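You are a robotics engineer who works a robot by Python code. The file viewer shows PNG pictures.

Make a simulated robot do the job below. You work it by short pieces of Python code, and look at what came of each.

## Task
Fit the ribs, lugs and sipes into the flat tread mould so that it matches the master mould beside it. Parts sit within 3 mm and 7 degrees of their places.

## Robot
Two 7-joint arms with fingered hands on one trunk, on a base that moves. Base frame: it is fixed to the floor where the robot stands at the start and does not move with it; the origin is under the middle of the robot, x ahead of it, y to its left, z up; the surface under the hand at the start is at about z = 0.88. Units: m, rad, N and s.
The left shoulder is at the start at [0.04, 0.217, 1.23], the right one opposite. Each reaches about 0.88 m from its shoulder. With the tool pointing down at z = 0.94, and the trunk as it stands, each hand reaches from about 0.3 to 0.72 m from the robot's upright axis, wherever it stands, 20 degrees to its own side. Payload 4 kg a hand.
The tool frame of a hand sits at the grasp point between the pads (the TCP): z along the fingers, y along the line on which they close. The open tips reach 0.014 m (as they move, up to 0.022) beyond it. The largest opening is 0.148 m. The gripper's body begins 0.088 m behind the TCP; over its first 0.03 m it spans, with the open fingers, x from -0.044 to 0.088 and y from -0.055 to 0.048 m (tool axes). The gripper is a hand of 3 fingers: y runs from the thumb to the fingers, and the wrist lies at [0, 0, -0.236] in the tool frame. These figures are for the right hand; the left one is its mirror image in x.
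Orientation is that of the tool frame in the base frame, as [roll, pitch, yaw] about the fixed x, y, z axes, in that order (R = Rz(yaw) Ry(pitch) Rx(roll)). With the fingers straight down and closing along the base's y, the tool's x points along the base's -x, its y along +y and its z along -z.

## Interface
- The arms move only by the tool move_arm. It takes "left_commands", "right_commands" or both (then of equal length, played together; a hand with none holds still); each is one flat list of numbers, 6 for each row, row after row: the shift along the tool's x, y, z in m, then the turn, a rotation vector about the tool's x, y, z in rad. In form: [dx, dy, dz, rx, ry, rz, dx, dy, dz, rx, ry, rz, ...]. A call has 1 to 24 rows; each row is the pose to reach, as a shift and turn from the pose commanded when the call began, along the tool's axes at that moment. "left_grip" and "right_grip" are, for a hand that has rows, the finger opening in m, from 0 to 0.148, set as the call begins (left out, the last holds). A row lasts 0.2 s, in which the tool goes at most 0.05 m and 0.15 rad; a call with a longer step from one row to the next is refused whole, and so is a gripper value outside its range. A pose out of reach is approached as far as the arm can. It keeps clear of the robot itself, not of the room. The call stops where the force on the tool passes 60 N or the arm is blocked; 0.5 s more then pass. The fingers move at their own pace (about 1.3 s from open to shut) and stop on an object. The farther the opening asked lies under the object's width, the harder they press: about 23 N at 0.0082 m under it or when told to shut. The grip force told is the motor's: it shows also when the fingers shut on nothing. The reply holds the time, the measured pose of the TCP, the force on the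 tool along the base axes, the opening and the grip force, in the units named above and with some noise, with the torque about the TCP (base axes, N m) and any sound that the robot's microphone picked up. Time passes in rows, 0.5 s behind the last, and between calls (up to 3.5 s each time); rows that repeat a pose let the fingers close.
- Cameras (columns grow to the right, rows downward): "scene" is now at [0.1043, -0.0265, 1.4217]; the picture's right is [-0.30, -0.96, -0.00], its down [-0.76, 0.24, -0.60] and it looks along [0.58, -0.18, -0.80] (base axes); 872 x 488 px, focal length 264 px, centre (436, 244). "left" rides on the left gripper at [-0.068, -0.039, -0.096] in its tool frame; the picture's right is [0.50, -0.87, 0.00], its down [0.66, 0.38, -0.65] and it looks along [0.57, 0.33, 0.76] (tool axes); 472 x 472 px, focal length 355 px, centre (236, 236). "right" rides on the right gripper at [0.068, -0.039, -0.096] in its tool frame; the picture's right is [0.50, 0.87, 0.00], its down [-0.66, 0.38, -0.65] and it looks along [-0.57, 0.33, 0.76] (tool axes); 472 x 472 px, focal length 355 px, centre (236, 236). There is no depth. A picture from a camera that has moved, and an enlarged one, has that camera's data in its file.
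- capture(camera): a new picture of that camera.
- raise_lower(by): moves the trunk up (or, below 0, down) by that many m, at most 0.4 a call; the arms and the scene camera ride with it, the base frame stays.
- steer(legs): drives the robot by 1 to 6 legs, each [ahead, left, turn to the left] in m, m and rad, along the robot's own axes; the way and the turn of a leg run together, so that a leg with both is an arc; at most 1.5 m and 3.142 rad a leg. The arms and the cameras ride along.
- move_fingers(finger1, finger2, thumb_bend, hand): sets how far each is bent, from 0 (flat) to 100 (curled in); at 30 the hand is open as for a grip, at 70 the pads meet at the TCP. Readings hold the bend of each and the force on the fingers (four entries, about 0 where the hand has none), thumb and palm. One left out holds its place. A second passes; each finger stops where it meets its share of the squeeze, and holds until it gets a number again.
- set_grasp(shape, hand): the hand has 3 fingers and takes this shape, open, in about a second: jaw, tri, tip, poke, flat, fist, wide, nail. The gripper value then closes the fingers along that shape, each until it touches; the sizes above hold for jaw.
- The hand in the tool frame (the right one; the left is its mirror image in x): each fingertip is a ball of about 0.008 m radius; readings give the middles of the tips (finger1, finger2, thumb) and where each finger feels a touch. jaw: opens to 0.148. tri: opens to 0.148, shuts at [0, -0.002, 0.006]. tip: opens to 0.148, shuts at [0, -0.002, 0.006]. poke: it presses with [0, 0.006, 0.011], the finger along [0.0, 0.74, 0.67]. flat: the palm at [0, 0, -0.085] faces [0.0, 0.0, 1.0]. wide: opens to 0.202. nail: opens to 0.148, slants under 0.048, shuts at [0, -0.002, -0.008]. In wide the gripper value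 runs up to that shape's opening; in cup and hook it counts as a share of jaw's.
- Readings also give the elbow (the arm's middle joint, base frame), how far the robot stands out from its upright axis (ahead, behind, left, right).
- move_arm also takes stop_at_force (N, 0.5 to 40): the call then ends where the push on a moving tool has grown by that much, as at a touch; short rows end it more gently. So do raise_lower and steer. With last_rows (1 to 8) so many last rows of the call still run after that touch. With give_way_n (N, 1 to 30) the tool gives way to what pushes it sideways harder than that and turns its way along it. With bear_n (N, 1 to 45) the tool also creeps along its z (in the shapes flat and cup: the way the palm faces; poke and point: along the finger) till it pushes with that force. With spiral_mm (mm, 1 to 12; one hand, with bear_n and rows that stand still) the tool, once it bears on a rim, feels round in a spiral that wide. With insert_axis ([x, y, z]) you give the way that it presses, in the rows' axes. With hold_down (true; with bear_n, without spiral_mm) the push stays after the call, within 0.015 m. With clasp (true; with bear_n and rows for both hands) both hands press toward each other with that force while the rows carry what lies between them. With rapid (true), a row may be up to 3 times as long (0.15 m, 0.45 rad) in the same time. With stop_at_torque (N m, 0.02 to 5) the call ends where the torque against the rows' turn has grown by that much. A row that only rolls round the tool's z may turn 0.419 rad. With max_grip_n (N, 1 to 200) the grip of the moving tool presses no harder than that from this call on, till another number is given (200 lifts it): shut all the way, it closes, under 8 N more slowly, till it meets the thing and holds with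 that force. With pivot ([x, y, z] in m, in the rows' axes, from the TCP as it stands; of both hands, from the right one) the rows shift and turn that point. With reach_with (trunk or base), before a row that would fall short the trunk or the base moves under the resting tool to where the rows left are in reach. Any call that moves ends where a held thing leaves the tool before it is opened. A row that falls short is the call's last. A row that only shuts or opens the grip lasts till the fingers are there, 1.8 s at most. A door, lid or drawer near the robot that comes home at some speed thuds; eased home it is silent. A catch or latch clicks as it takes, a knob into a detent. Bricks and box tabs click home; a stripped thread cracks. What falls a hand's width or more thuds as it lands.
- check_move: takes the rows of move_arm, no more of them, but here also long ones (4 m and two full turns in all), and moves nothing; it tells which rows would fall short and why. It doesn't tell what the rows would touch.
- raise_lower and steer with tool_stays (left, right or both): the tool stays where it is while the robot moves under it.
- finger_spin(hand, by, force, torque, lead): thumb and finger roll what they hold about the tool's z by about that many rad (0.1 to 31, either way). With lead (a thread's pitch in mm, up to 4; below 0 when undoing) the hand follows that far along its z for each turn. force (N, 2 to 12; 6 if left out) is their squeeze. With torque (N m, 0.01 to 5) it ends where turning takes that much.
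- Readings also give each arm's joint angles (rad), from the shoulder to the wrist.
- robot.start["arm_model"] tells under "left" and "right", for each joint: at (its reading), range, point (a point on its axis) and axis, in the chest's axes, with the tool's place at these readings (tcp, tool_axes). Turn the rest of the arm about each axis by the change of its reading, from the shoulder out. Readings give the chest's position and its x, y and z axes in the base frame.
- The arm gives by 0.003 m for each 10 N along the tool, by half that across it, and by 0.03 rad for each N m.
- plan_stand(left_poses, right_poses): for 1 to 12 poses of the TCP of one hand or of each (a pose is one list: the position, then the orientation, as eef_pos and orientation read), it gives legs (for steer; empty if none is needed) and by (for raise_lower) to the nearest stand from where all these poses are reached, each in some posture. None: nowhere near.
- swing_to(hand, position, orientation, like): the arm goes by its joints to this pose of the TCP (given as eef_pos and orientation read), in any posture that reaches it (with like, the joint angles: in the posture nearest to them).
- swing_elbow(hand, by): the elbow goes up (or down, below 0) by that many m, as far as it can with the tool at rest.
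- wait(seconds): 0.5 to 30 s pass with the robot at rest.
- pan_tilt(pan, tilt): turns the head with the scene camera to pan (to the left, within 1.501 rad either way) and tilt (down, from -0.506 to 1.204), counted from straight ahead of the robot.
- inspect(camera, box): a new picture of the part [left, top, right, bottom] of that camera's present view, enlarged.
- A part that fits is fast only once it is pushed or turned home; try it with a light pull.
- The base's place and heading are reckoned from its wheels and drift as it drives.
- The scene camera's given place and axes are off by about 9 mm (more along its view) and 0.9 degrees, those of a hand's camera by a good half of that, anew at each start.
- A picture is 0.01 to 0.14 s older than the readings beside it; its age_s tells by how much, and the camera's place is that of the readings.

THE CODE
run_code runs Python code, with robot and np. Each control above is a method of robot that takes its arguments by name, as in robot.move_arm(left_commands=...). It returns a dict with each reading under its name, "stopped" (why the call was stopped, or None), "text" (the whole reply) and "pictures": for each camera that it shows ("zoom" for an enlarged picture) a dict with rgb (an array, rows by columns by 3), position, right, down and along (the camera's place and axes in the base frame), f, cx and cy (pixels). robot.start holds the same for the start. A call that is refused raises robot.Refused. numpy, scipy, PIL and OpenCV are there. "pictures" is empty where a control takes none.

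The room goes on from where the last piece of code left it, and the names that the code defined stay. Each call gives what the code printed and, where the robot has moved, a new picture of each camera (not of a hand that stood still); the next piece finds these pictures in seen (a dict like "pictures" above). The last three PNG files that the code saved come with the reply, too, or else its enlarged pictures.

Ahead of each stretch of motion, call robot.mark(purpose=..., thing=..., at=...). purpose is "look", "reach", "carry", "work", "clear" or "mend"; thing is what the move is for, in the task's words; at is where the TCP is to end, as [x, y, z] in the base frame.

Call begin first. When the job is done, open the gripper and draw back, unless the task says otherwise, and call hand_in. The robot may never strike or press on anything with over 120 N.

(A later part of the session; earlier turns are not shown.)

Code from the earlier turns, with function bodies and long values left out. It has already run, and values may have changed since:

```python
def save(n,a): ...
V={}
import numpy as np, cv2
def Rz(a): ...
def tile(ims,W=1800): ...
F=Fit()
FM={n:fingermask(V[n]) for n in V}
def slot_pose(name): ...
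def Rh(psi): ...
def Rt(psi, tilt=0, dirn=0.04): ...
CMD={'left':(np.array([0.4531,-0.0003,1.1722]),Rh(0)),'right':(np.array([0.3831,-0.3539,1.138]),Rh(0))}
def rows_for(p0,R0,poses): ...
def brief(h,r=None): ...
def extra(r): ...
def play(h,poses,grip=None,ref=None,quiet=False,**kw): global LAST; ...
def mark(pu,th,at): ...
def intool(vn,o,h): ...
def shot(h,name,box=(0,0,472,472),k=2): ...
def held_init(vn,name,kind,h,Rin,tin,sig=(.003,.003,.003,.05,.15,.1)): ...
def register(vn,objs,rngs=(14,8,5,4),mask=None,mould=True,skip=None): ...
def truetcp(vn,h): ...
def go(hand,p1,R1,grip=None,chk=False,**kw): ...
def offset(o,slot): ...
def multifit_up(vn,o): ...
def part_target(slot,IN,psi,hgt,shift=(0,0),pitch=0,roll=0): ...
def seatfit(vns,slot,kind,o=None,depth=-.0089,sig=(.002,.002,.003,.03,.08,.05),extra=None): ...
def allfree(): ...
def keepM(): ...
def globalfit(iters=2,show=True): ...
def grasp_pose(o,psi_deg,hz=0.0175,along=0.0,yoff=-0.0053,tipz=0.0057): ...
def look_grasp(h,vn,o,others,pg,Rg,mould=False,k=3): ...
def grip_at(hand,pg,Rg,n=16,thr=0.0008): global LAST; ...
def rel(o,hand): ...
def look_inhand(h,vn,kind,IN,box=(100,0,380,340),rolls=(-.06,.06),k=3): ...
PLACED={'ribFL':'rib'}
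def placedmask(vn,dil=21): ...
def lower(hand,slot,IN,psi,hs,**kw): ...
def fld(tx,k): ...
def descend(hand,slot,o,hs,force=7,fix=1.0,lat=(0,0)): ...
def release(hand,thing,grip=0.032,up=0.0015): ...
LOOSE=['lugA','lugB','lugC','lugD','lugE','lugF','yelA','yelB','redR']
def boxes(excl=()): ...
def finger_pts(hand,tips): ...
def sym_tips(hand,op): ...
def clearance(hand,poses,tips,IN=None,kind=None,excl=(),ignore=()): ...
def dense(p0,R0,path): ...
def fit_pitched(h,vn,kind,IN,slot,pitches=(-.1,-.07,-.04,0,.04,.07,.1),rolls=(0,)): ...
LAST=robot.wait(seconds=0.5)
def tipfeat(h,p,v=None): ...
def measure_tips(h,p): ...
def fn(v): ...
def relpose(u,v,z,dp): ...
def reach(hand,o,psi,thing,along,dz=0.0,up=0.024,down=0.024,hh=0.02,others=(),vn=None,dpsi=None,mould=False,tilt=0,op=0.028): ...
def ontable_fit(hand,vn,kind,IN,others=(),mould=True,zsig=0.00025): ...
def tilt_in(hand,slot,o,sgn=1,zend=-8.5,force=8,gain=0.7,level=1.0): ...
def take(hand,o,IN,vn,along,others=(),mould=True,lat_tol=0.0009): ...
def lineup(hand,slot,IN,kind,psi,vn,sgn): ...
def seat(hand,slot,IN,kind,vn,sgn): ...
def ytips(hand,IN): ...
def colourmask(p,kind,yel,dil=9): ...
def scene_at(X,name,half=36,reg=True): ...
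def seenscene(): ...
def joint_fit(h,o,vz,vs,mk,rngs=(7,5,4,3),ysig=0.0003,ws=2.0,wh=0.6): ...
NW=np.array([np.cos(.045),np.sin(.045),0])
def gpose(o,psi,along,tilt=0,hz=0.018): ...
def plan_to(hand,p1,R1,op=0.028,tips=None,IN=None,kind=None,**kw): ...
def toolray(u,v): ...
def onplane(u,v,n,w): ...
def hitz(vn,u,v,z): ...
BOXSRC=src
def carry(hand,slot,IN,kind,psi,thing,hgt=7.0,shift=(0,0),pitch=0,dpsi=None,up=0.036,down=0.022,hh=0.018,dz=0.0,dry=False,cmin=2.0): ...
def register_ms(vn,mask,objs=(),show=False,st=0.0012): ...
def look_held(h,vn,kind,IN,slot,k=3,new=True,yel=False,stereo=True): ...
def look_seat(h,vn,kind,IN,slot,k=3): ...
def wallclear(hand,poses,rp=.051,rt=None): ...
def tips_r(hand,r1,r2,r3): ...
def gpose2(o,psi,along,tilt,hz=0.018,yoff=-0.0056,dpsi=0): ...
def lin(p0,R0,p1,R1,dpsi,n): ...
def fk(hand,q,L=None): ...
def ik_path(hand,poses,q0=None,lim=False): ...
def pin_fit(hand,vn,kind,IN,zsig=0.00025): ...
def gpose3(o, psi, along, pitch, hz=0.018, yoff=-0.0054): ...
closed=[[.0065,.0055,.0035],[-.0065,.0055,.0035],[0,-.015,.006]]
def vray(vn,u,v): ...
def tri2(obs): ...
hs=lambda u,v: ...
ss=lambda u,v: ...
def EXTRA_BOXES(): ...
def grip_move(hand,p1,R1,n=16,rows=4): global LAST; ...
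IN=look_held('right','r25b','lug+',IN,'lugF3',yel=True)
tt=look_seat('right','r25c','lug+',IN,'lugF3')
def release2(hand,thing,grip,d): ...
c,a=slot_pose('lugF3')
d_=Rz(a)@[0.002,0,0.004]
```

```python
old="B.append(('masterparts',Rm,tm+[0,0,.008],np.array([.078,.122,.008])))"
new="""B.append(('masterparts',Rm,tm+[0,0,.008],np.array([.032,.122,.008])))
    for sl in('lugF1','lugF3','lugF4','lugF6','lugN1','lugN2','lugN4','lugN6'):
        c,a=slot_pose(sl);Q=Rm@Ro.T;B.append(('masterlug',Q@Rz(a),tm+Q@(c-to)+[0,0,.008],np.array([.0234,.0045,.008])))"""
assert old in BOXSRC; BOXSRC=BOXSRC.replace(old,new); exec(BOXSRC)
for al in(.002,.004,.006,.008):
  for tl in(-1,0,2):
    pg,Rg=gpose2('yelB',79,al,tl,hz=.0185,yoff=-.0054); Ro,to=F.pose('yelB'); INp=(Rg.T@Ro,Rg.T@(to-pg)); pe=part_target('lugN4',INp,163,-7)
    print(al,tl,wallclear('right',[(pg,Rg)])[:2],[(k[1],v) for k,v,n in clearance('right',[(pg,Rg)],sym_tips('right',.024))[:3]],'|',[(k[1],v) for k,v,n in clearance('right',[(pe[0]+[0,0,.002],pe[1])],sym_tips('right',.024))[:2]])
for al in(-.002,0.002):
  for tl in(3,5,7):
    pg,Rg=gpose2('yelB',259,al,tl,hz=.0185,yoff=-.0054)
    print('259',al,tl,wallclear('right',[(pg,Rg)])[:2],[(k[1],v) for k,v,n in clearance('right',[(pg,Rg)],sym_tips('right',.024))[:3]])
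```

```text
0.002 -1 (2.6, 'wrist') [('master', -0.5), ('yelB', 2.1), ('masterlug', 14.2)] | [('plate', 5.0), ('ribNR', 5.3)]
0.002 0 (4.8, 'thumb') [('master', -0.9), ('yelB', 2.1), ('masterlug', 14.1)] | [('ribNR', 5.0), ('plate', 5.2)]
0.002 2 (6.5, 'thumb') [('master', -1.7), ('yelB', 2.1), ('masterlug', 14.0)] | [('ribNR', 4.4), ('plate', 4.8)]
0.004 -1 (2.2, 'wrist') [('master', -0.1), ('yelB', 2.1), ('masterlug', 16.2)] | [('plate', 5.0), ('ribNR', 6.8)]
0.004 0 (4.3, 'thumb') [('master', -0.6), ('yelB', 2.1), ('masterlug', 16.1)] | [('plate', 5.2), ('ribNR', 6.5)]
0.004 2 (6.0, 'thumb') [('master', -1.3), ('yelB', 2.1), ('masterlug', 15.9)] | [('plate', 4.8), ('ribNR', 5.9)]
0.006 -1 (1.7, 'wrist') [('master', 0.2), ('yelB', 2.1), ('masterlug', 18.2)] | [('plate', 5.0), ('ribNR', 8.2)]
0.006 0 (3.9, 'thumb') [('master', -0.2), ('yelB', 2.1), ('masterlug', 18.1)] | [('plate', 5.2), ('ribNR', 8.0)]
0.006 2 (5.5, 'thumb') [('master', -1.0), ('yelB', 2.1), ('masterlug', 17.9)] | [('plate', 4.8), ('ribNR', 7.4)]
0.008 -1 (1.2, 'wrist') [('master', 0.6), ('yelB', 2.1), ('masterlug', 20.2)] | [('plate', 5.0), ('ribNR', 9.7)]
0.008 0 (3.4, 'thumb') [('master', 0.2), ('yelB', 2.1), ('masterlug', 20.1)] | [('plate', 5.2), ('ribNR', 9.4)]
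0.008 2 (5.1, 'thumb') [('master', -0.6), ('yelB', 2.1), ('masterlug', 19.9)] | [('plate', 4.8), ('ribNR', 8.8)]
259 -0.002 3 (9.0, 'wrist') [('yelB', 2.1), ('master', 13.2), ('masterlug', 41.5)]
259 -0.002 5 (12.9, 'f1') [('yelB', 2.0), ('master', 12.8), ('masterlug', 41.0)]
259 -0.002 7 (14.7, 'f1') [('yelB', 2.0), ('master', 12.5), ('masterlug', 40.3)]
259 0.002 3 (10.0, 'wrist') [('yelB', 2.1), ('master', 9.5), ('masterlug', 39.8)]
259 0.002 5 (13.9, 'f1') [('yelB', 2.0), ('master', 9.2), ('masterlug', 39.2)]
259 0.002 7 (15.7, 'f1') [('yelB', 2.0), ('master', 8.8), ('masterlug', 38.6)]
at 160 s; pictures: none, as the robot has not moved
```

```python
def gpose4(o,psi,along,pitch,tilt,hz=0.018,yoff=-0.0054):
    pg,Rg=gpose3(o,psi,along,pitch,hz,yoff); piv=pg+Rg@[0,yoff,0.0057]; Q=Rt(0,np.radians(tilt),0.045)@Rh(0).T; return piv+Q@(pg-piv),Q@Rg
p0,R0=CMD['right']
for tl in(2,3):
  for pt in(-5,-7):
    pg,Rg=gpose4('yelB',-101,-.006,pt,tl,hz=.018); Ro,to=F.pose('yelB'); INp=(Rg.T@Ro,Rg.T@(to-pg)); pe=part_target('lugN4',INp,-17,-7)
    print(pt,tl,np.round(Rg[:,2],2),wallclear('right',[(pg,Rg)])[:2],[(k[1],v) for k,v,n in clearance('right',[(pg,Rg)],sym_tips('right',.024))[:3]],'|',[(k[1],v) for k,v,n in clearance('right',[pe],closed)[:2]],[(k[1],v) for k,v,n in clearance('right',[(pe[0]+[0,0,.002],pe[1])],sym_tips('right',.024))[:2]])
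pg,Rg=gpose4('yelB',-101,-.006,-6,2.5,hz=.018); INp=(Rg.T@Ro,Rg.T@(to-pg)); pe=part_target('lugN4',INp,-17,-7)
pa=lin(p0,R0,pg+[0,0,.03],Rg,-123,8)+[(pg,Rg)]+lin(pg+[0,0,.03],Rg,*pe,84,6)
print(robot.check_move(right_commands=rows_for(p0,R0,pa))['text'][:900])
for q,e,r in ik_path('right',pa,lim=True)[5:]: print(np.round(q,2),np.round(e,3),round(r,3))
```

```text
-5 2 [ 0.02 -0.08 -1.  ] (-1.2, 'wrist') [('yelB', 2.1), ('master', 17.6), ('masterlug', 44.5)] | [('plate', 2.4), ('ribNR', 6.3)] [('ribNR', -0.0), ('plate', 4.2)]
-7 2 [ 0.01 -0.12 -0.99] (-3.2, 'wrist') [('yelB', 2.1), ('master', 17.9), ('masterlug', 44.9)] | [('plate', 2.4), ('ribNR', 7.2)] [('ribNR', 0.7), ('plate', 3.6)]
-5 3 [ 0.04 -0.08 -1.  ] (3.0, 'wrist') [('yelB', 2.1), ('master', 17.5), ('masterlug', 44.2)] | [('plate', 2.2), ('ribNR', 6.5)] [('ribNR', 0.1), ('plate', 4.0)]
-7 3 [ 0.03 -0.12 -0.99] (1.0, 'wrist') [('yelB', 2.1), ('master', 17.8), ('masterlug', 44.6)] | [('plate', 2.2), ('ribNR', 7.4)] [('ribNR', 0.9), ('plate', 3.9)]
right hand would fall short: row 8, 9, 10, 11, 12 (row 8: joint 5, 7 at its end (1 is at the shoulder); short by 0.031 m and 0.244 rad; another posture of the arm reaches the last pose; with reach_with the robot looks for a place from which the rows are in reach)
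right fingertips at the last pose, as now bent (base frame): [[0.387, -0.172, 0.913], [0.419, -0.182, 0.915], [0.395, -0.206, 0.912]]
[ 1.42  0.19 -1.48  1.06 -2.4   2.01  3.  ] [ 0.449 -0.506  1.177] 0.0
[ 1.29  0.19 -1.15  1.03 -2.84  2.24  3.  ] [ 0.442 -0.51   1.14 ] 0.001
[ 1.36  0.1  -1.11  0.64 -2.86  2.16  3.  ] [ 0.45  -0.477  1.164] 2.284
[ 1.33  0.05 -1.07  0.51 -2.86  2.06  3.  ] [ 0.448 -0.459  1.154] 2.428
[ 1.28  0.23 -1.15  1.14 -2.86  2.29  3.  ] [ 0.438 -0.524  1.135] 1.945
[ 1.23  0.27 -1.19  1.44 -2.86  2.33  3.  ] [ 0.431 -0.537  1.118] 1.258
[ 1.21  0.26 -1.25  1.67 -2.86  2.34  3.  ] [ 0.429 -0.533  1.108] 0.513
[ 1.2   0.22 -1.31  1.83 -2.86  2.34  2.98] [ 0.429 -0.517  1.102] 0.0
[ 1.19  0.14 -1.37  1.93 -2.86  2.35  2.91] [ 0.43  -0.49   1.097] 0.0
[ 1.18  0.05 -1.42  2.   -2.86  2.34  2.84] [ 0.429 -0.456  1.092] 0.0
at 160 s; pictures: scene
```

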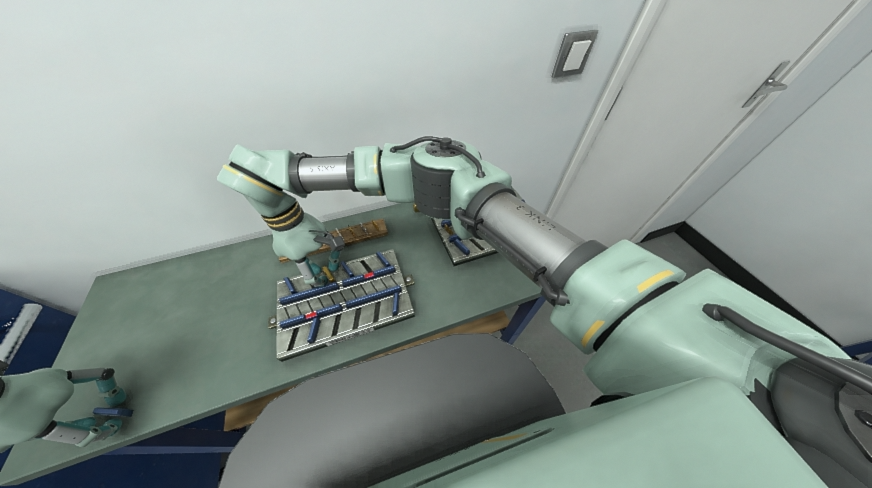

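```python
for al in(.005,.007):
 for tl in(1,2,3):
  for pt in(4,7,10):
    pg,Rg=gpose4('yelB',79,al,pt,tl,hz=.0185); Ro,to=F.pose('yelB'); INp=(Rg.T@Ro,Rg.T@(to-pg)); pe=part_target('lugN4',INp,163,-7)
    print(al,pt,tl,np.round(Rg[:,2],2),wallclear('right',[(pg,Rg)],rp=.05)[:2],[(k[1],v) for k,v,n in clearance('right',[(pg,Rg)],sym_tips('right',.024))[:2]],'|',[(k[1],v) for k,v,n in clearance('right',[(pe[0]+[0,0,.002],pe[1])],sym_tips('right',.024))[:2]])
```

```text
0.005 4 1 [ 0.   -0.07 -1.  ] (5.1, 'thumb') [('master', 0.4), ('yelB', 2.1)] | [('plate', 4.1), ('ribNR', 8.8)]
0.005 7 1 [-0.01 -0.12 -0.99] (3.3, 'wrist') [('master', 1.2), ('yelB', 2.1)] | [('plate', 3.2), ('ribNR', 10.0)]
0.005 10 1 [-0.02 -0.17 -0.99] (0.3, 'wrist') [('master', 2.0), ('yelB', 2.1)] | [('plate', 2.3), ('ribNR', 11.2)]
0.005 4 2 [ 0.02 -0.07 -1.  ] (6.0, 'thumb') [('master', 0.1), ('yelB', 2.1)] | [('plate', 3.9), ('ribNR', 8.5)]
0.005 7 2 [ 0.01 -0.12 -0.99] (5.4, 'thumb') [('master', 0.8), ('yelB', 2.1)] | [('plate', 3.0), ('ribNR', 9.8)]
0.005 10 2 [ 0.   -0.17 -0.99] (4.5, 'wrist') [('master', 1.6), ('yelB', 2.1)] | [('plate', 2.1), ('ribNR', 11.0)]
0.005 4 3 [ 0.04 -0.07 -1.  ] (6.8, 'thumb') [('master', -0.3), ('yelB', 2.1)] | [('plate', 3.7), ('ribNR', 8.3)]
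0.005 7 3 [ 0.03 -0.12 -0.99] (6.2, 'thumb') [('master', 0.5), ('yelB', 2.1)] | [('plate', 2.8), ('ribNR', 9.6)]
0.005 10 3 [ 0.02 -0.17 -0.99] (5.6, 'thumb') [('master', 1.2), ('yelB', 2.1)] | [('plate', 1.9), ('ribNR', 10.8)]
0.007 4 1 [ 0.   -0.07 -1.  ] (4.6, 'thumb') [('master', 0.8), ('yelB', 2.1)] | [('plate', 4.1), ('ribNR', 10.3)]
0.007 7 1 [-0.01 -0.12 -0.99] (2.9, 'wrist') [('master', 1.7), ('yelB', 2.1)] | [('plate', 3.2), ('ribNR', 11.6)]
0.007 10 1 [-0.02 -0.17 -0.99] (-0.1, 'wrist') [('yelB', 2.1), ('master', 2.5)] | [('plate', 2.3), ('ribNR', 12.9)]
0.007 4 2 [ 0.02 -0.07 -1.  ] (5.5, 'thumb') [('master', 0.4), ('yelB', 2.1)] | [('plate', 3.9), ('ribNR', 10.1)]
0.007 7 2 [ 0.01 -0.12 -0.99] (4.9, 'thumb') [('master', 1.3), ('yelB', 2.1)] | [('plate', 3.0), ('ribNR', 11.4)]
0.007 10 2 [ 0.   -0.17 -0.99] (4.0, 'wrist') [('yelB', 2.1), ('master', 2.1)] | [('plate', 2.1), ('ribNR', 12.7)]
0.007 4 3 [ 0.04 -0.07 -1.  ] (6.4, 'thumb') [('master', -0.0), ('yelB', 2.1)] | [('plate', 3.7), ('ribNR', 9.8)]
0.007 7 3 [ 0.03 -0.12 -0.99] (5.8, 'thumb') [('master', 0.9), ('yelB', 2.1)] | [('plate', 2.8), ('ribNR', 11.2)]
0.007 10 3 [ 0.02 -0.17 -0.99] (5.1, 'thumb') [('master', 1.8), ('yelB', 2.1)] | [('plate', 1.9), ('ribNR', 12.5)]
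at 160 s; pictures: none, as the robot has not moved
```

```python
pg,Rg=gpose4('yelB',79,.0053,7,1.5,hz=.0185)
kw=dict(up=0.022,down=0.010,h=0.02); ph=pg+[0,0,.024]-0.002*NW
path=plan_to('right',ph,Rg,op=0.024,**kw)
D=dense(*CMD['right'],path); cl_=clearance('right',D[1:],sym_tips('right',.024),ignore=('plate',))
assert min(c[1] for c in cl_)>1 and wallclear('right',D,rp=.05)[0]>5
mark('reach','yellow lug',pg); go('right',ph,Rg,**kw)
shot('right','r26',k=3)
print(register('r26',['yelB'],rngs=(22,14,8,5,4),mould=False)); tt=truetcp('r26','right'); print(np.round((tt[0]-ph)*1000,1),LAST['right_joint angles'],LAST['right_elbow'])
save('a.png',F.draw('r26',['master','yelB'],sc=0.8))
```

```text
rows 12 clear [(('fingers', 'lugF3'), 3.4, 0), (('fingers', 'ribFL'), 4.0, 0), (('fingers', 'lugF4'), 10.3, 0), (('fingers', 'yelB'), 11.4, 47)] wall (5.9, 'thumb', 43, 48)
   z [np.float64(0.938), np.float64(0.951), np.float64(0.955), np.float64(0.957), np.float64(0.958), np.float64(0.958), np.float64(0.957), np.float64(0.955), np.float64(0.952), np.float64(0.948), np.float64(0.94), np.float64(0.93)]
   every row is in reach
t 163.1 right p [ 0.6683 -0.3934  0.929 ] psi 78.57 z-axis [-0.0015 -0.1198] F [-0.9, -0.2, 0.3] T [-0.02, 0.03, 0.03] w 0.0245 g 0.1 stop None
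   >> right joints allow a turn about the tool's z of: [2.793, -3.491]
   err mm [-0.02 -0.17 -1.47] mrad [-1.4  3.3 -5.2] rows 12
(np.float64(0.96), array([ 0.05, -0.75,  0.37, -0.19, -1.27,  0.71]), array([0.18, 0.22, 0.67, 2.89, 2.84, 2.65]))
[-0.2 -0.8 -0.2] [1.536, 0.271, -1.737, 1.058, -2.157, 1.791, 0.436] [0.4483, -0.5407, 1.2088]
at 163 s; pictures: scene, right, a.png
```

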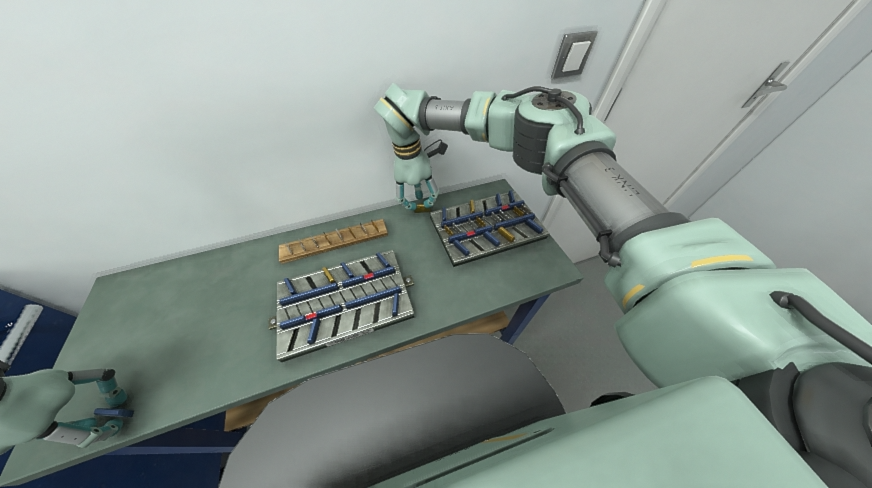

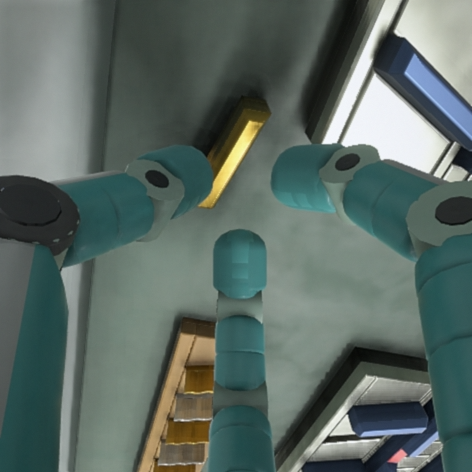

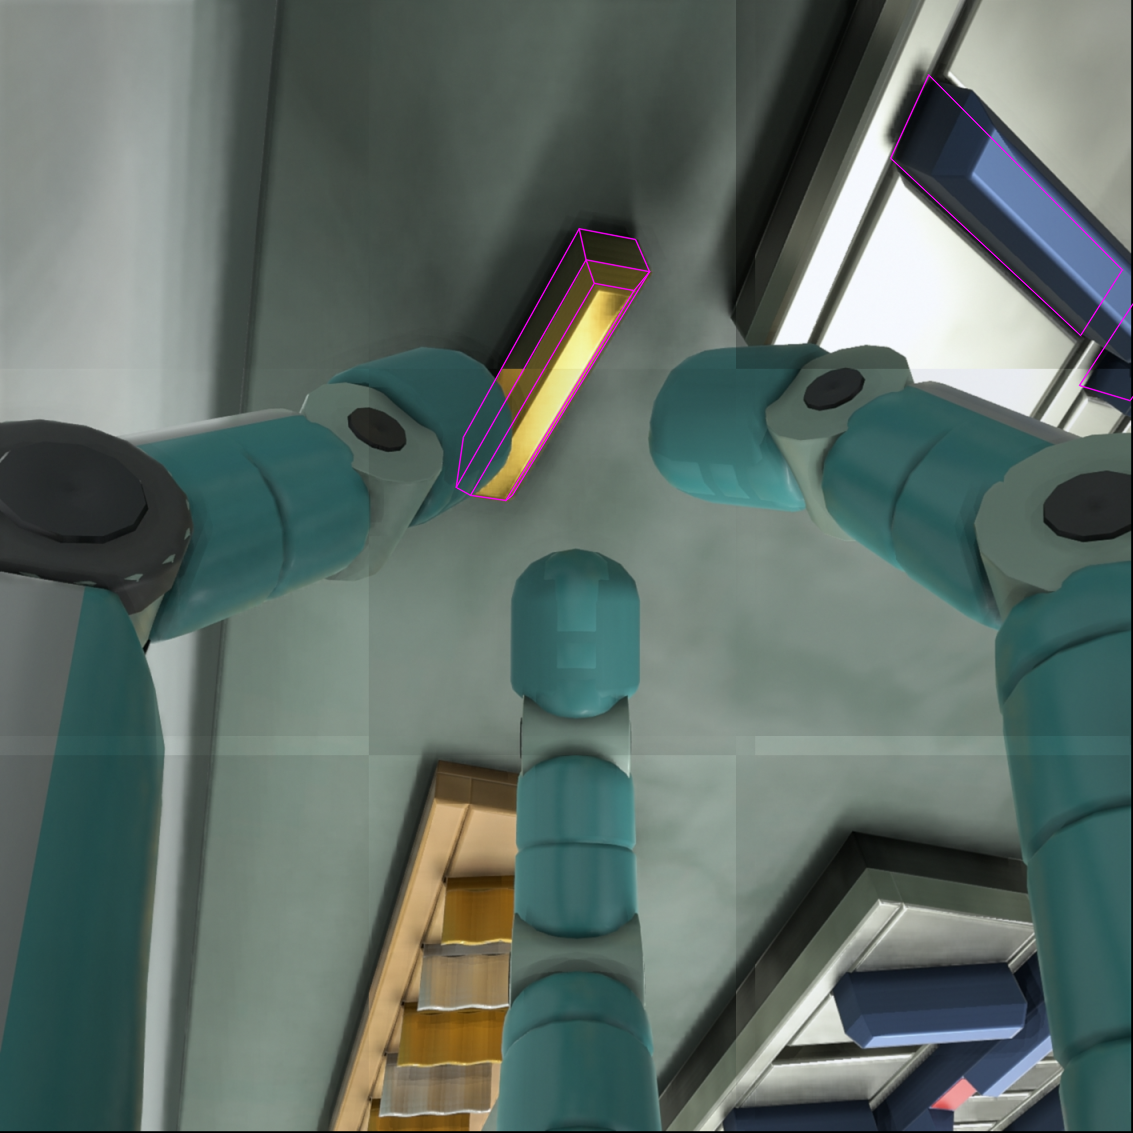

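```python
CMD['right']=tt
pg2=pg+Rg@[0,-0.0004,0]
poses=[(pg2+[0,0,.018],Rg),(pg2+[0,0,.009],Rg),(pg2,Rg)]
play('right',poses,ref=CMD['right'],stop_at_force=3); CMD['right']=poses[-1]
IN=look_grasp('right','r27','yelB',[],pg,Rg)
save('a.png',F.draw('r27',['yelB','master'],[200,0,1300,900],sc=0.8))
```

```text
t 164.5 right p [ 0.6702 -0.3916  0.905 ] psi 79.14 z-axis [ 0.0022 -0.1122] F [0.2, 0.3, 0.1] T [0.03, 0.01, -0.03] w 0.0245 g 0.1 stop None
   >> right joints allow a turn about the tool's z of: [2.793, -3.491]
   err mm [-0.51  1.61 -1.48] mrad [6.2 0.8 4.9] rows 3
reg (np.float64(0.72), array([-0.08,  0.39, -1.03, -0.32,  1.08, -1.03])) score 0.82
   in tool: bottom centre mm [ 5.17 -4.81 23.47] turn mrad (x,y,z) [ -22.2 -111.7    3.4]
   off target mm [-1.93 -0.16  1.18]
at 165 s; pictures: scene, right, a.png
```

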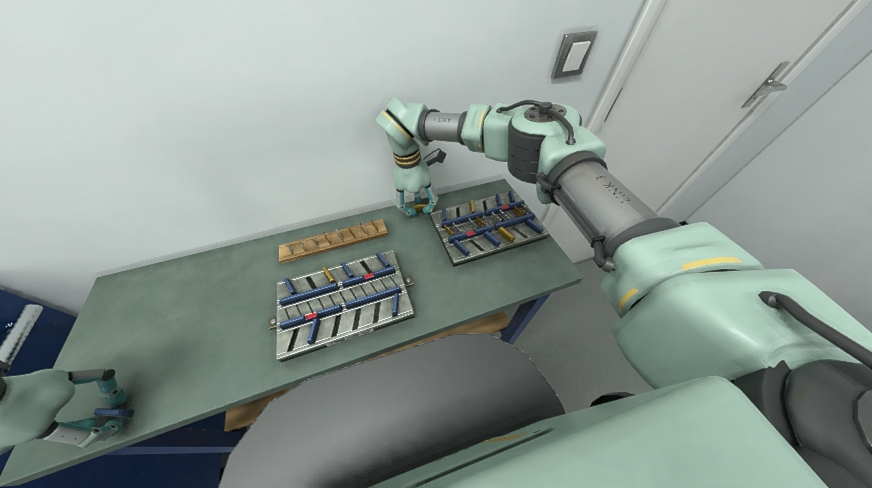

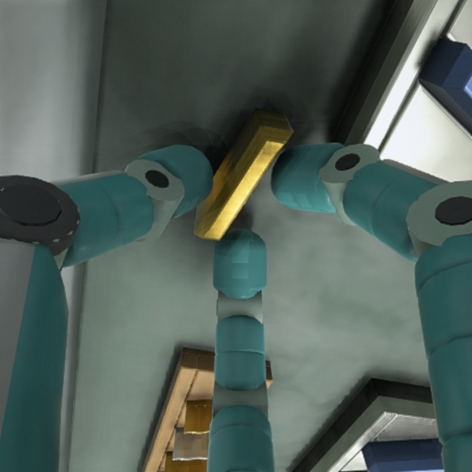

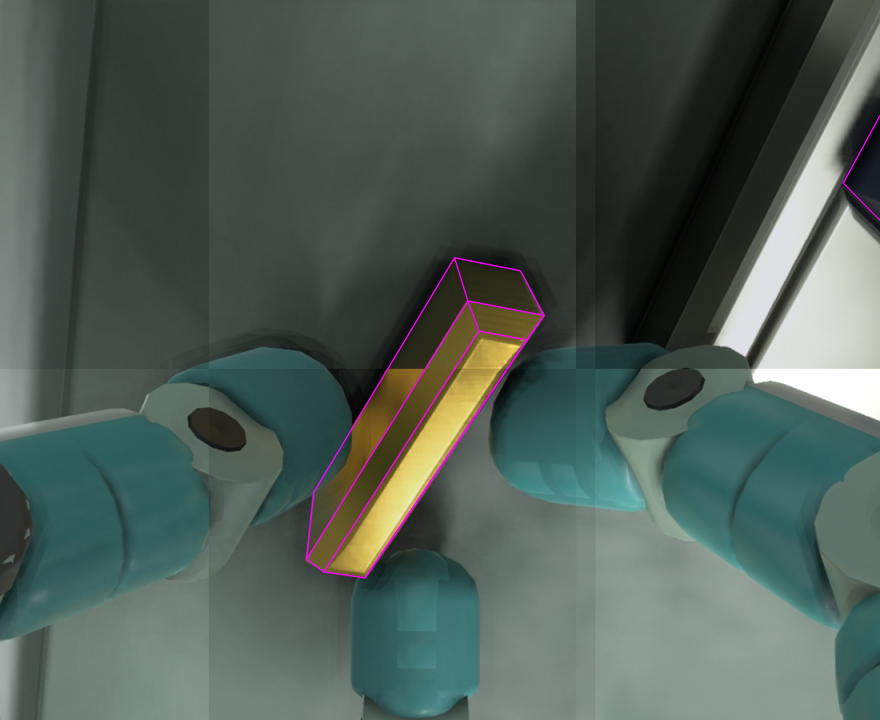

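```python
p0,R0=CMD['right']; sh=np.array([0.002,0,-0.0006])
grip_move('right',p0+R0@sh,R0); LOOSE.remove('yelB')
shot('right','r28',k=3); F.v['n.'+V['r28']['pid']][:]=F.v['n.'+V['r27']['pid']]
IN=pin_fit('right','r28','lug-',(IN[0],IN[1]-sh),zsig=0.0006)
assert LAST['right_width']>0.008
carry('right','lugN4',IN,'lug-',163,'yellow lug',hgt=7.5,shift=(-1.5,0),pitch=-0.06,up=0.044,down=0.018,hh=0.012)
print(LAST['right_joint angles'],LAST['right_elbow'],LAST['right_fingertips'])
IN=look_held('right','r29a','lug-',IN,'lugN4',yel=True)
```

```text
t 165.9 right p [ 0.6697 -0.3942  0.9054] psi 79.14 z-axis [ 0.0022 -0.1122] F [-0.1, 0.6, 0.0] T [-0.02, -0.01, -0.02] w 0.0135 g 16.0 stop None
   tips [[0.0054, 0.0057, 0.0021], [-0.0065, 0.0066, 0.0033], [-0.0006, -0.0138, 0.0047]] [11.6, 11.2, 0.0, 0.1, 15.3, 0.0] [[0.0043, 0.0027, 0.0056], [-0.0031, 0.0027, 0.003], [0.0002, -0.0097, 0.0048]]
part (71, np.float64(0.62)) score 0.81 centre plane picture, tips (np.float64(-3.96), np.float64(-3.82))
   in tool: bottom centre mm [ 3.08 -3.23 23.16] turn mrad (x,y,z) [ -38.1 -149.7   13.3]
16 [(('part', 'ribNR'), 4.4, 61), (('part', 'plate'), 6.1, 61), (('fingers', 'plate'), 16.6, 61), (('fingers', 'master'), 16.7, 0)] wall (5.1, 'wrist', 0, 64)
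t 169.5 right p [ 0.3939 -0.1959  0.9333] psi 164.55 z-axis [ 0.2101 -0.0227] F [-0.5, 1.0, -1.3] T [-0.01, 0.01, -0.03] w 0.0131 g 16.0 stop None
   >> right joints allow a turn about the tool's z of: [3.142, -3.665]
   err mm [-1.03 -2.06  0.28] mrad [-1.1  0.3  3.9] rows 16
[1.635, -0.016, -1.847, 2.103, -2.356, 1.719, 0.33] [0.4551, -0.4366, 1.2423] [[0.0063, 0.0051, 0.0036], [-0.0056, 0.0049, 0.004], [0.0, -0.0151, 0.0058]]
   as before in hand [-2.12 -1.1   8.27] [ -1.5 -59.3   7.5]
   hand only [-2.19  0.63  7.79] [ 12.5 -47.6  17.2]
   scene pts None scene reg (44, 0.32, 0.47)
reg (127, 0.87, 1.35) [ 0.05  0.33 -0.48 -1.23  1.21  2.5 ] part 0.15 (0.797, (102, np.float64(0.45))) y (np.float64(-5.46), np.float64(-5.05))
   in tool: bottom centre mm [ 2.93 -5.21 23.58] turn mrad (x,y,z) [ -14.1 -163.7   11.3]
   part in slot frame mm, mrad [-2.23  0.89  7.9 ] [ 21.9 -45.1  12.3]
   true - cmd mm [-0.87 -0.91  0.78] mrad [-1.5  1.2  7.5]
at 170 s; pictures: scene, right, a.png
```

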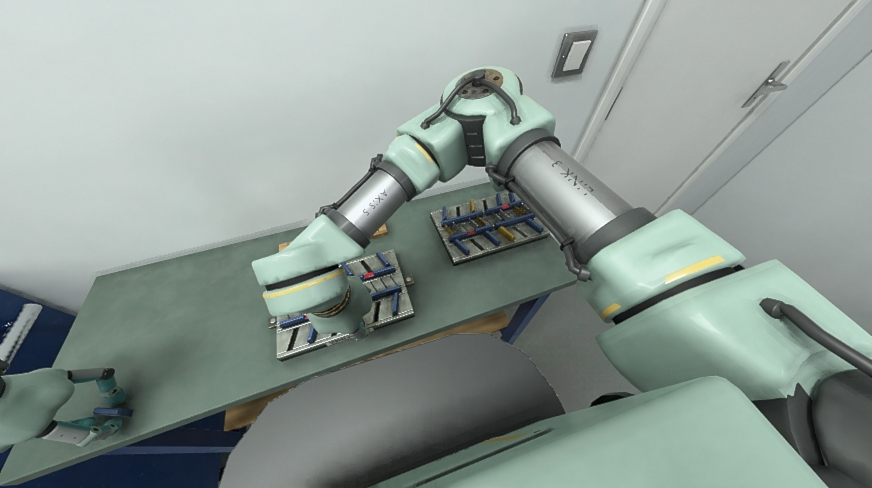

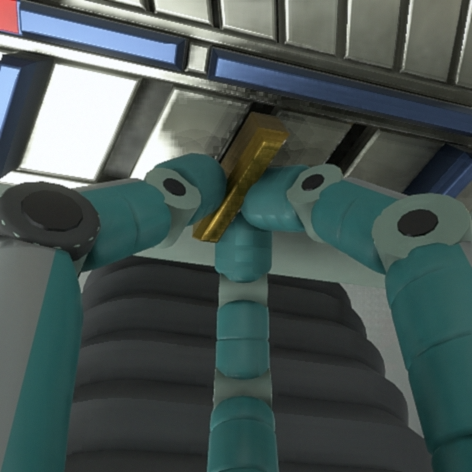

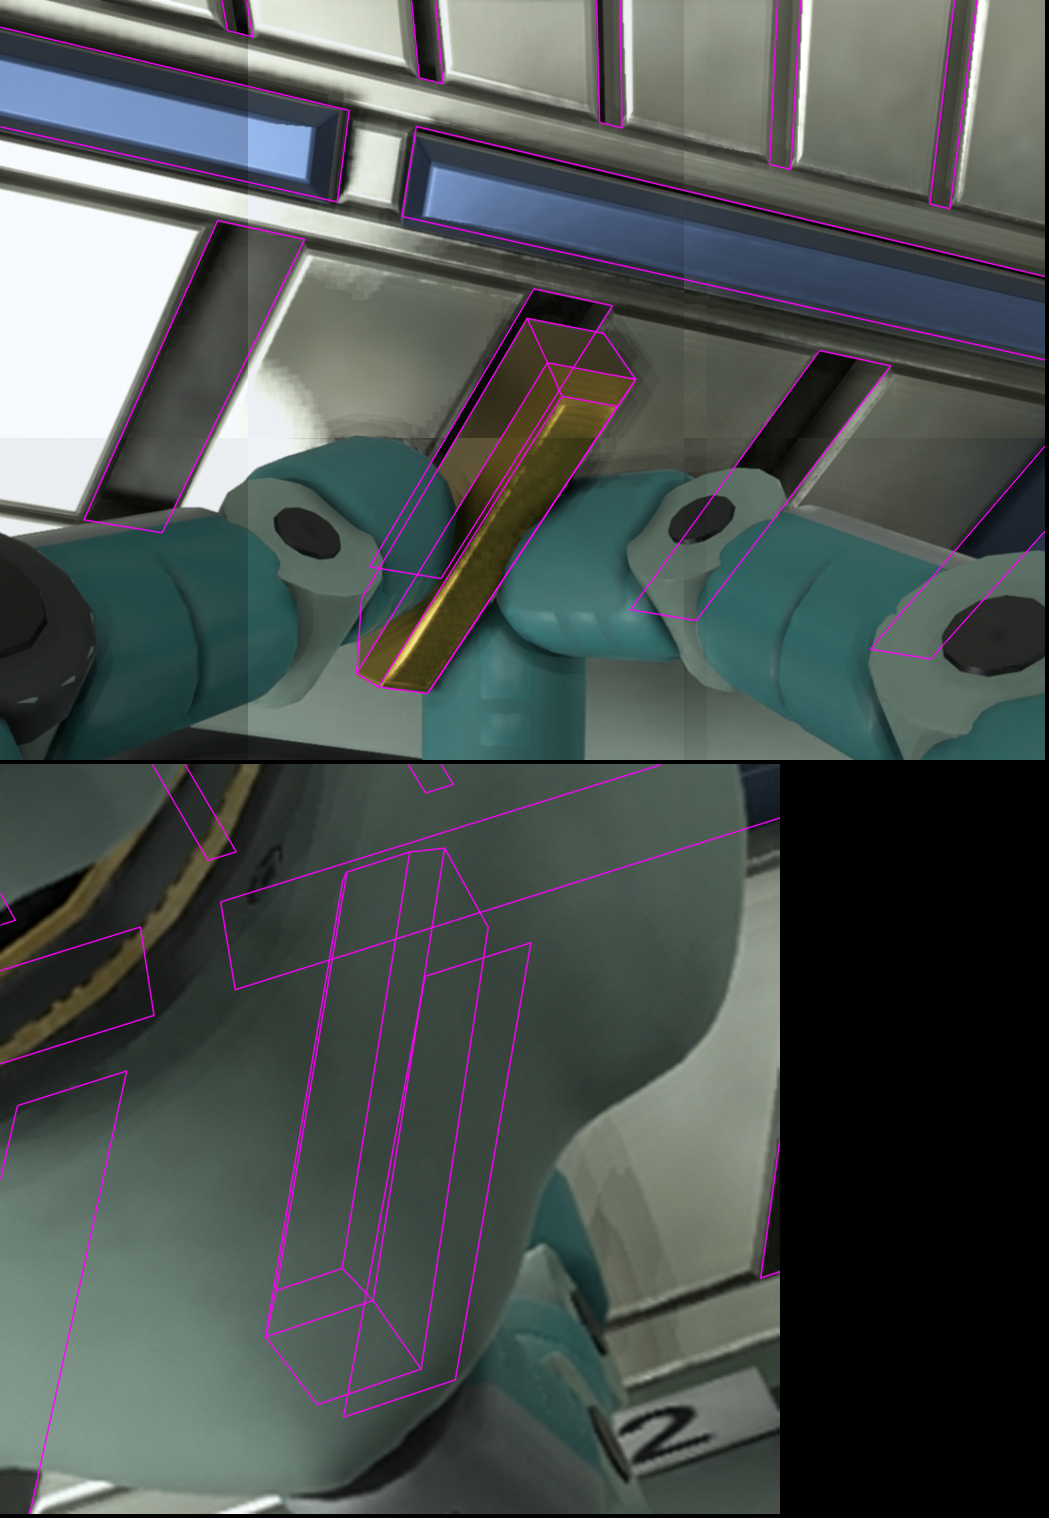

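```python
lower('right','lugN4',IN,163,[(5.5,(-1.4,0),0.0),(3.0,(-0.9,0),0.05)])
IN=look_held('right','r29b','lug-',IN,'lugN4',yel=True)
```

```text
t 170.3 right p [ 0.3971 -0.1967  0.9287] psi 163.43 z-axis [ 0.1189 -0.0204] F [1.0, -0.2, -1.4] T [-0.02, 0.03, -0.01] w 0.0131 g 16.1 stop None
   >> right joints allow a turn about the tool's z of: [3.316, -3.491]
   err mm [-0.15 -0.67 -0.96] mrad [-1.1 -6.2 -9.3] rows 2
   as before in hand [-0.5   0.32  3.2 ] [ 0.3 44.3 -7.1]
   hand only [0.81 1.63 4.12] [48.3  2.9  7.3]
   scene pts None scene reg (59, 0.37, 0.69)
reg (113, 1.48, 1.49) [ 0.58  0.76  0.07 -0.91  1.04  2.41] part 0.75 (0.756, (87, np.float64(0.78))) y (np.float64(-5.42), np.float64(-4.98))
   in tool: bottom centre mm [ 4.01 -6.34 23.43] turn mrad (x,y,z) [  48.4 -129.4   -7.9]
   part in slot frame mm, mrad [0.55 1.45 3.49] [61.6 10.  15.6]
   true - cmd mm [0.32 0.28 0.17] mrad [-1.5 -5.5 -7.1]
at 170 s; pictures: scene, right, a.png
```

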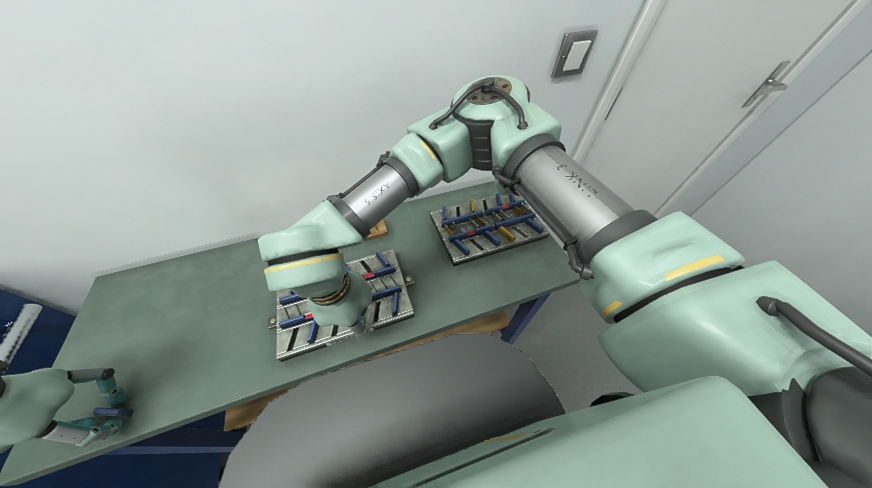

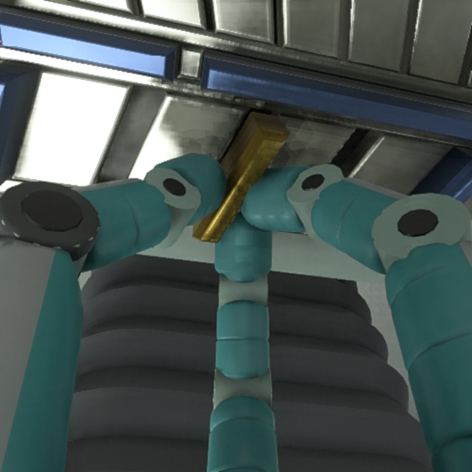

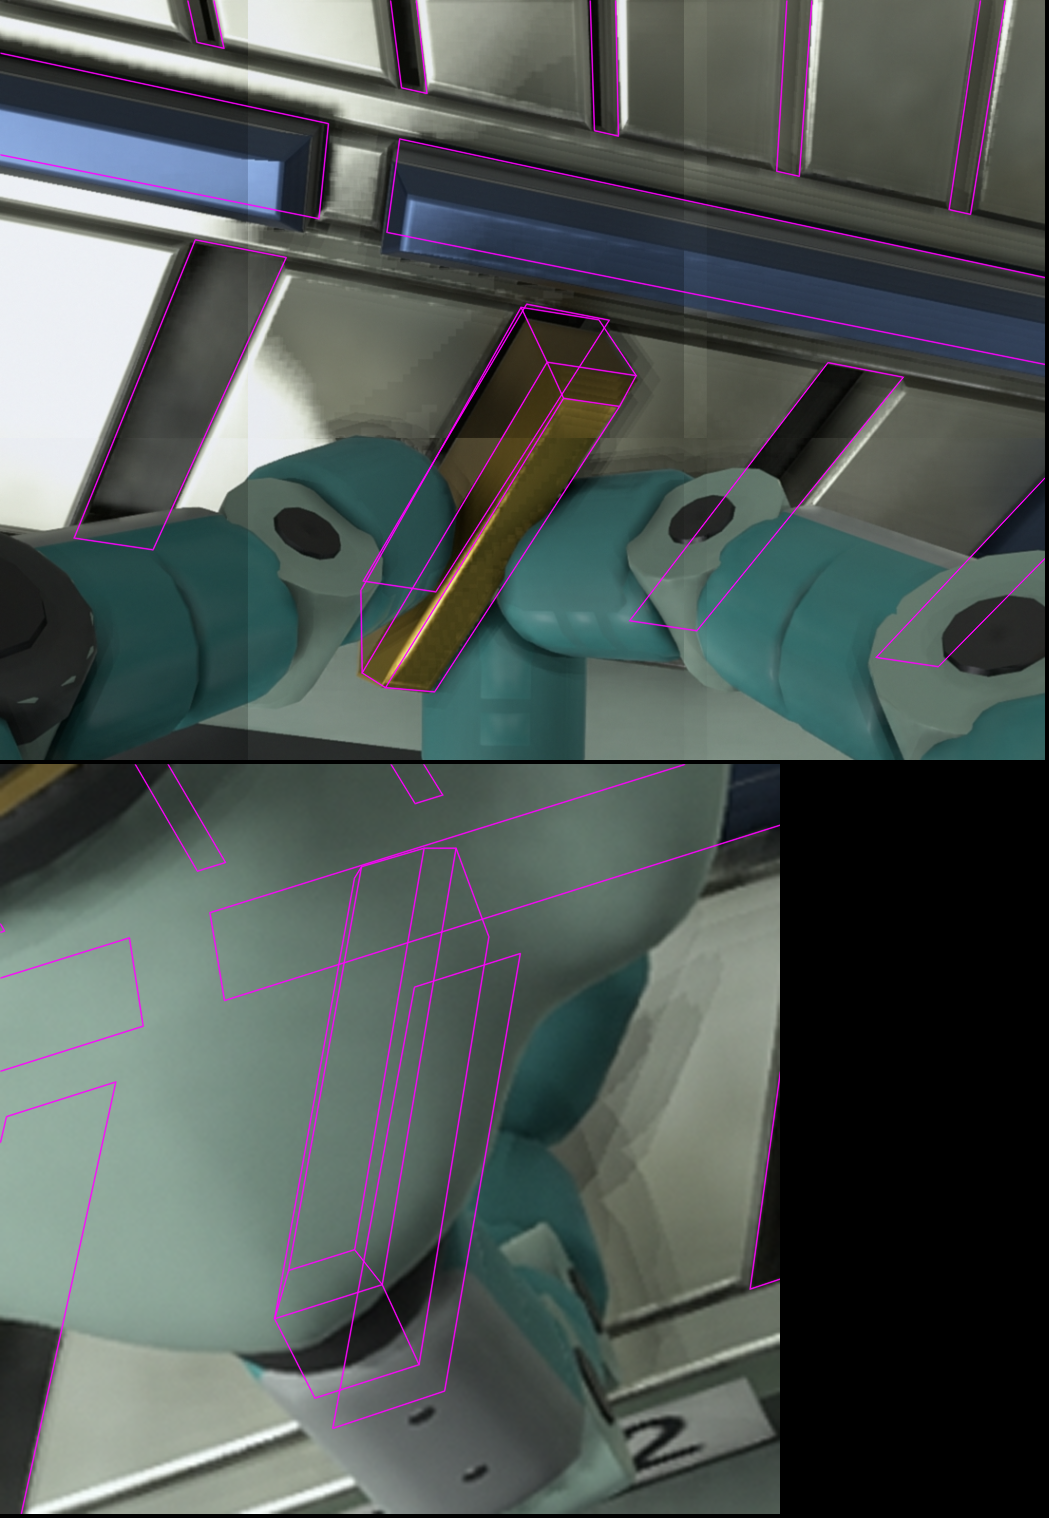

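```python
IN=intool('r29az','h_r29a','right'); held_init('r29bz','h_r29b','lug-','right',*IN); print(offset('h_r29b','lugN4'))
im1=F.draw('r29bz',['h_r29b','mould'],[200,0,800,450],1.5); im2=F.draw('r29bz',[],[200,0,800,450],1.5); save('a.png',tile([im1,im2]))
```

```text
(array([-0.5 ,  0.32,  3.2 ]), array([ 0.3, 44.3, -7.1]))
at 170 s; pictures: a.png
```

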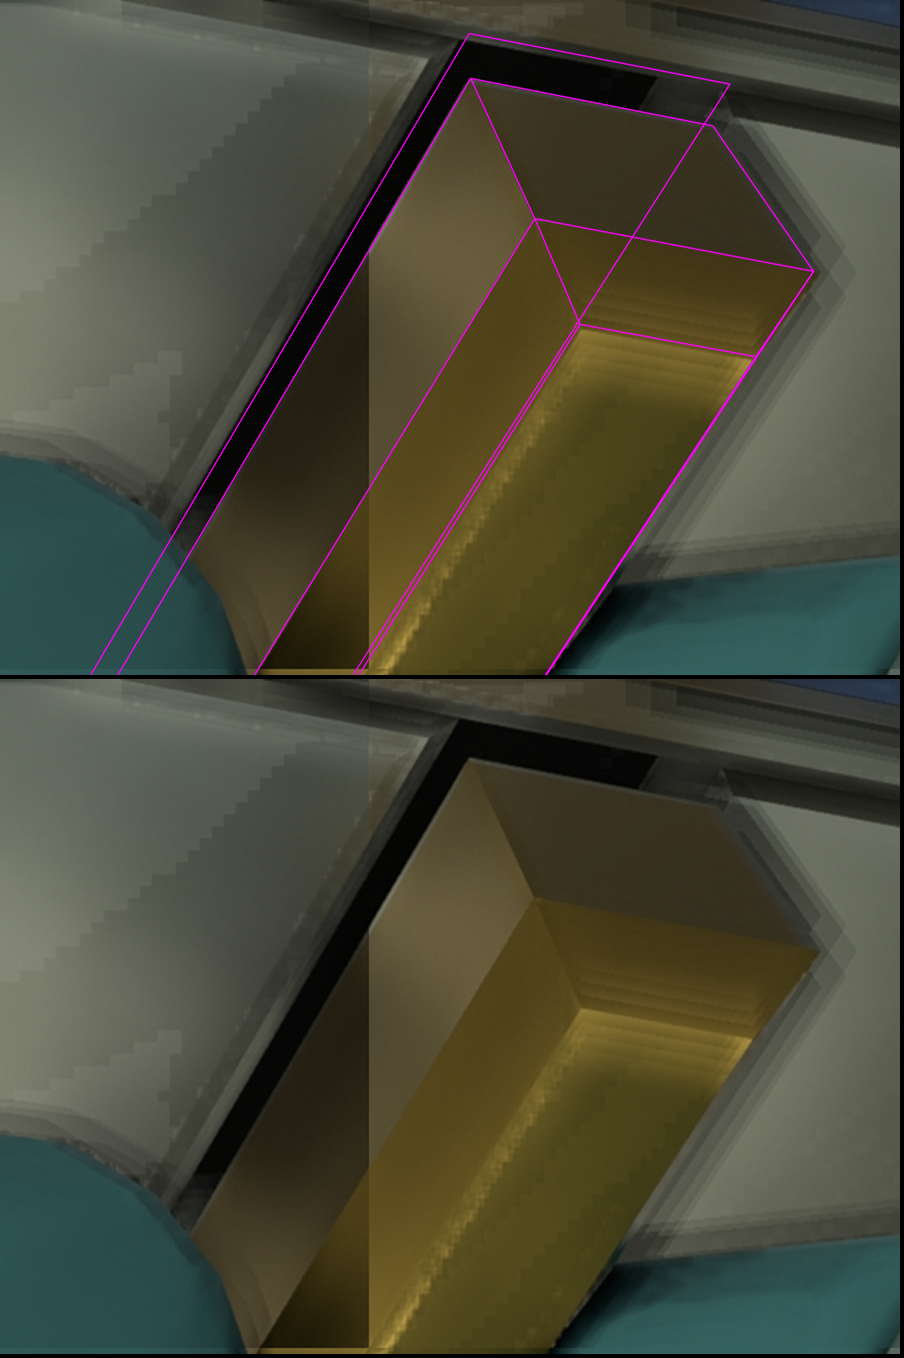

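```python
c,a=slot_pose('lugN4'); F.v['o.h_r29b'][:3]+=Rz(a)@[0.0002,-0.00025,0]
for z in(-8,-7):
    pe=part_target('lugN4',IN,163,z); print(z,[(k[1],v) for k,v,n in clearance('right',[pe],LAST['right_fingertips'])[:2]],[(k[1],v) for k,v,n in clearance('right',[(pe[0]+[0,0,.002],pe[1])],sym_tips('right',.024))[:2]])
tilt_in('right','lugN4','h_r29b',1,zend=-7.0,gain=0.7)
tt=look_seat('right','r29c','lug-',IN,'lugN4'); save('a.png',F.draw('r29c',['h_r29c','mould'],[400,200,1100,900],0.9))
```

```text
-8 [('plate', 1.2), ('ribNR', 15.6)] [('plate', 0.1), ('ribNR', 10.3)]
-7 [('plate', 2.2), ('ribNR', 16.1)] [('plate', 1.1), ('ribNR', 10.8)]
t 172.3 right p [ 0.3973 -0.1965  0.9187] psi 163.40 z-axis [ 0.1575 -0.026 ] F [-1.7, -1.0, -0.7] T [-0.04, 0.02, 0.0] w 0.0131 g 15.9 stop None
   >> right joints allow a turn about the tool's z of: [3.142, -3.665]
   err mm [ 0.33 -0.86 -0.64] mrad [ 7.8  2.7 -3.2] rows 9
   reg (90, 1.39, 1.62) [-0.1   0.38  0.46 -0.83  0.56  1.58]
   if unmoved in hand [ 0.09  0.48 -7.24] [ 5.6  5.1 -8.7]
   fitted (50, np.float64(0.36)) [ 0.18  0.49 -7.33] [10.5 -2.1 -3.4]
   true - cmd mm [ 0.32  0.03 -0.22] mrad [ 6.4  3.4 -1.6]
at 172 s; pictures: scene, right, a.png
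```

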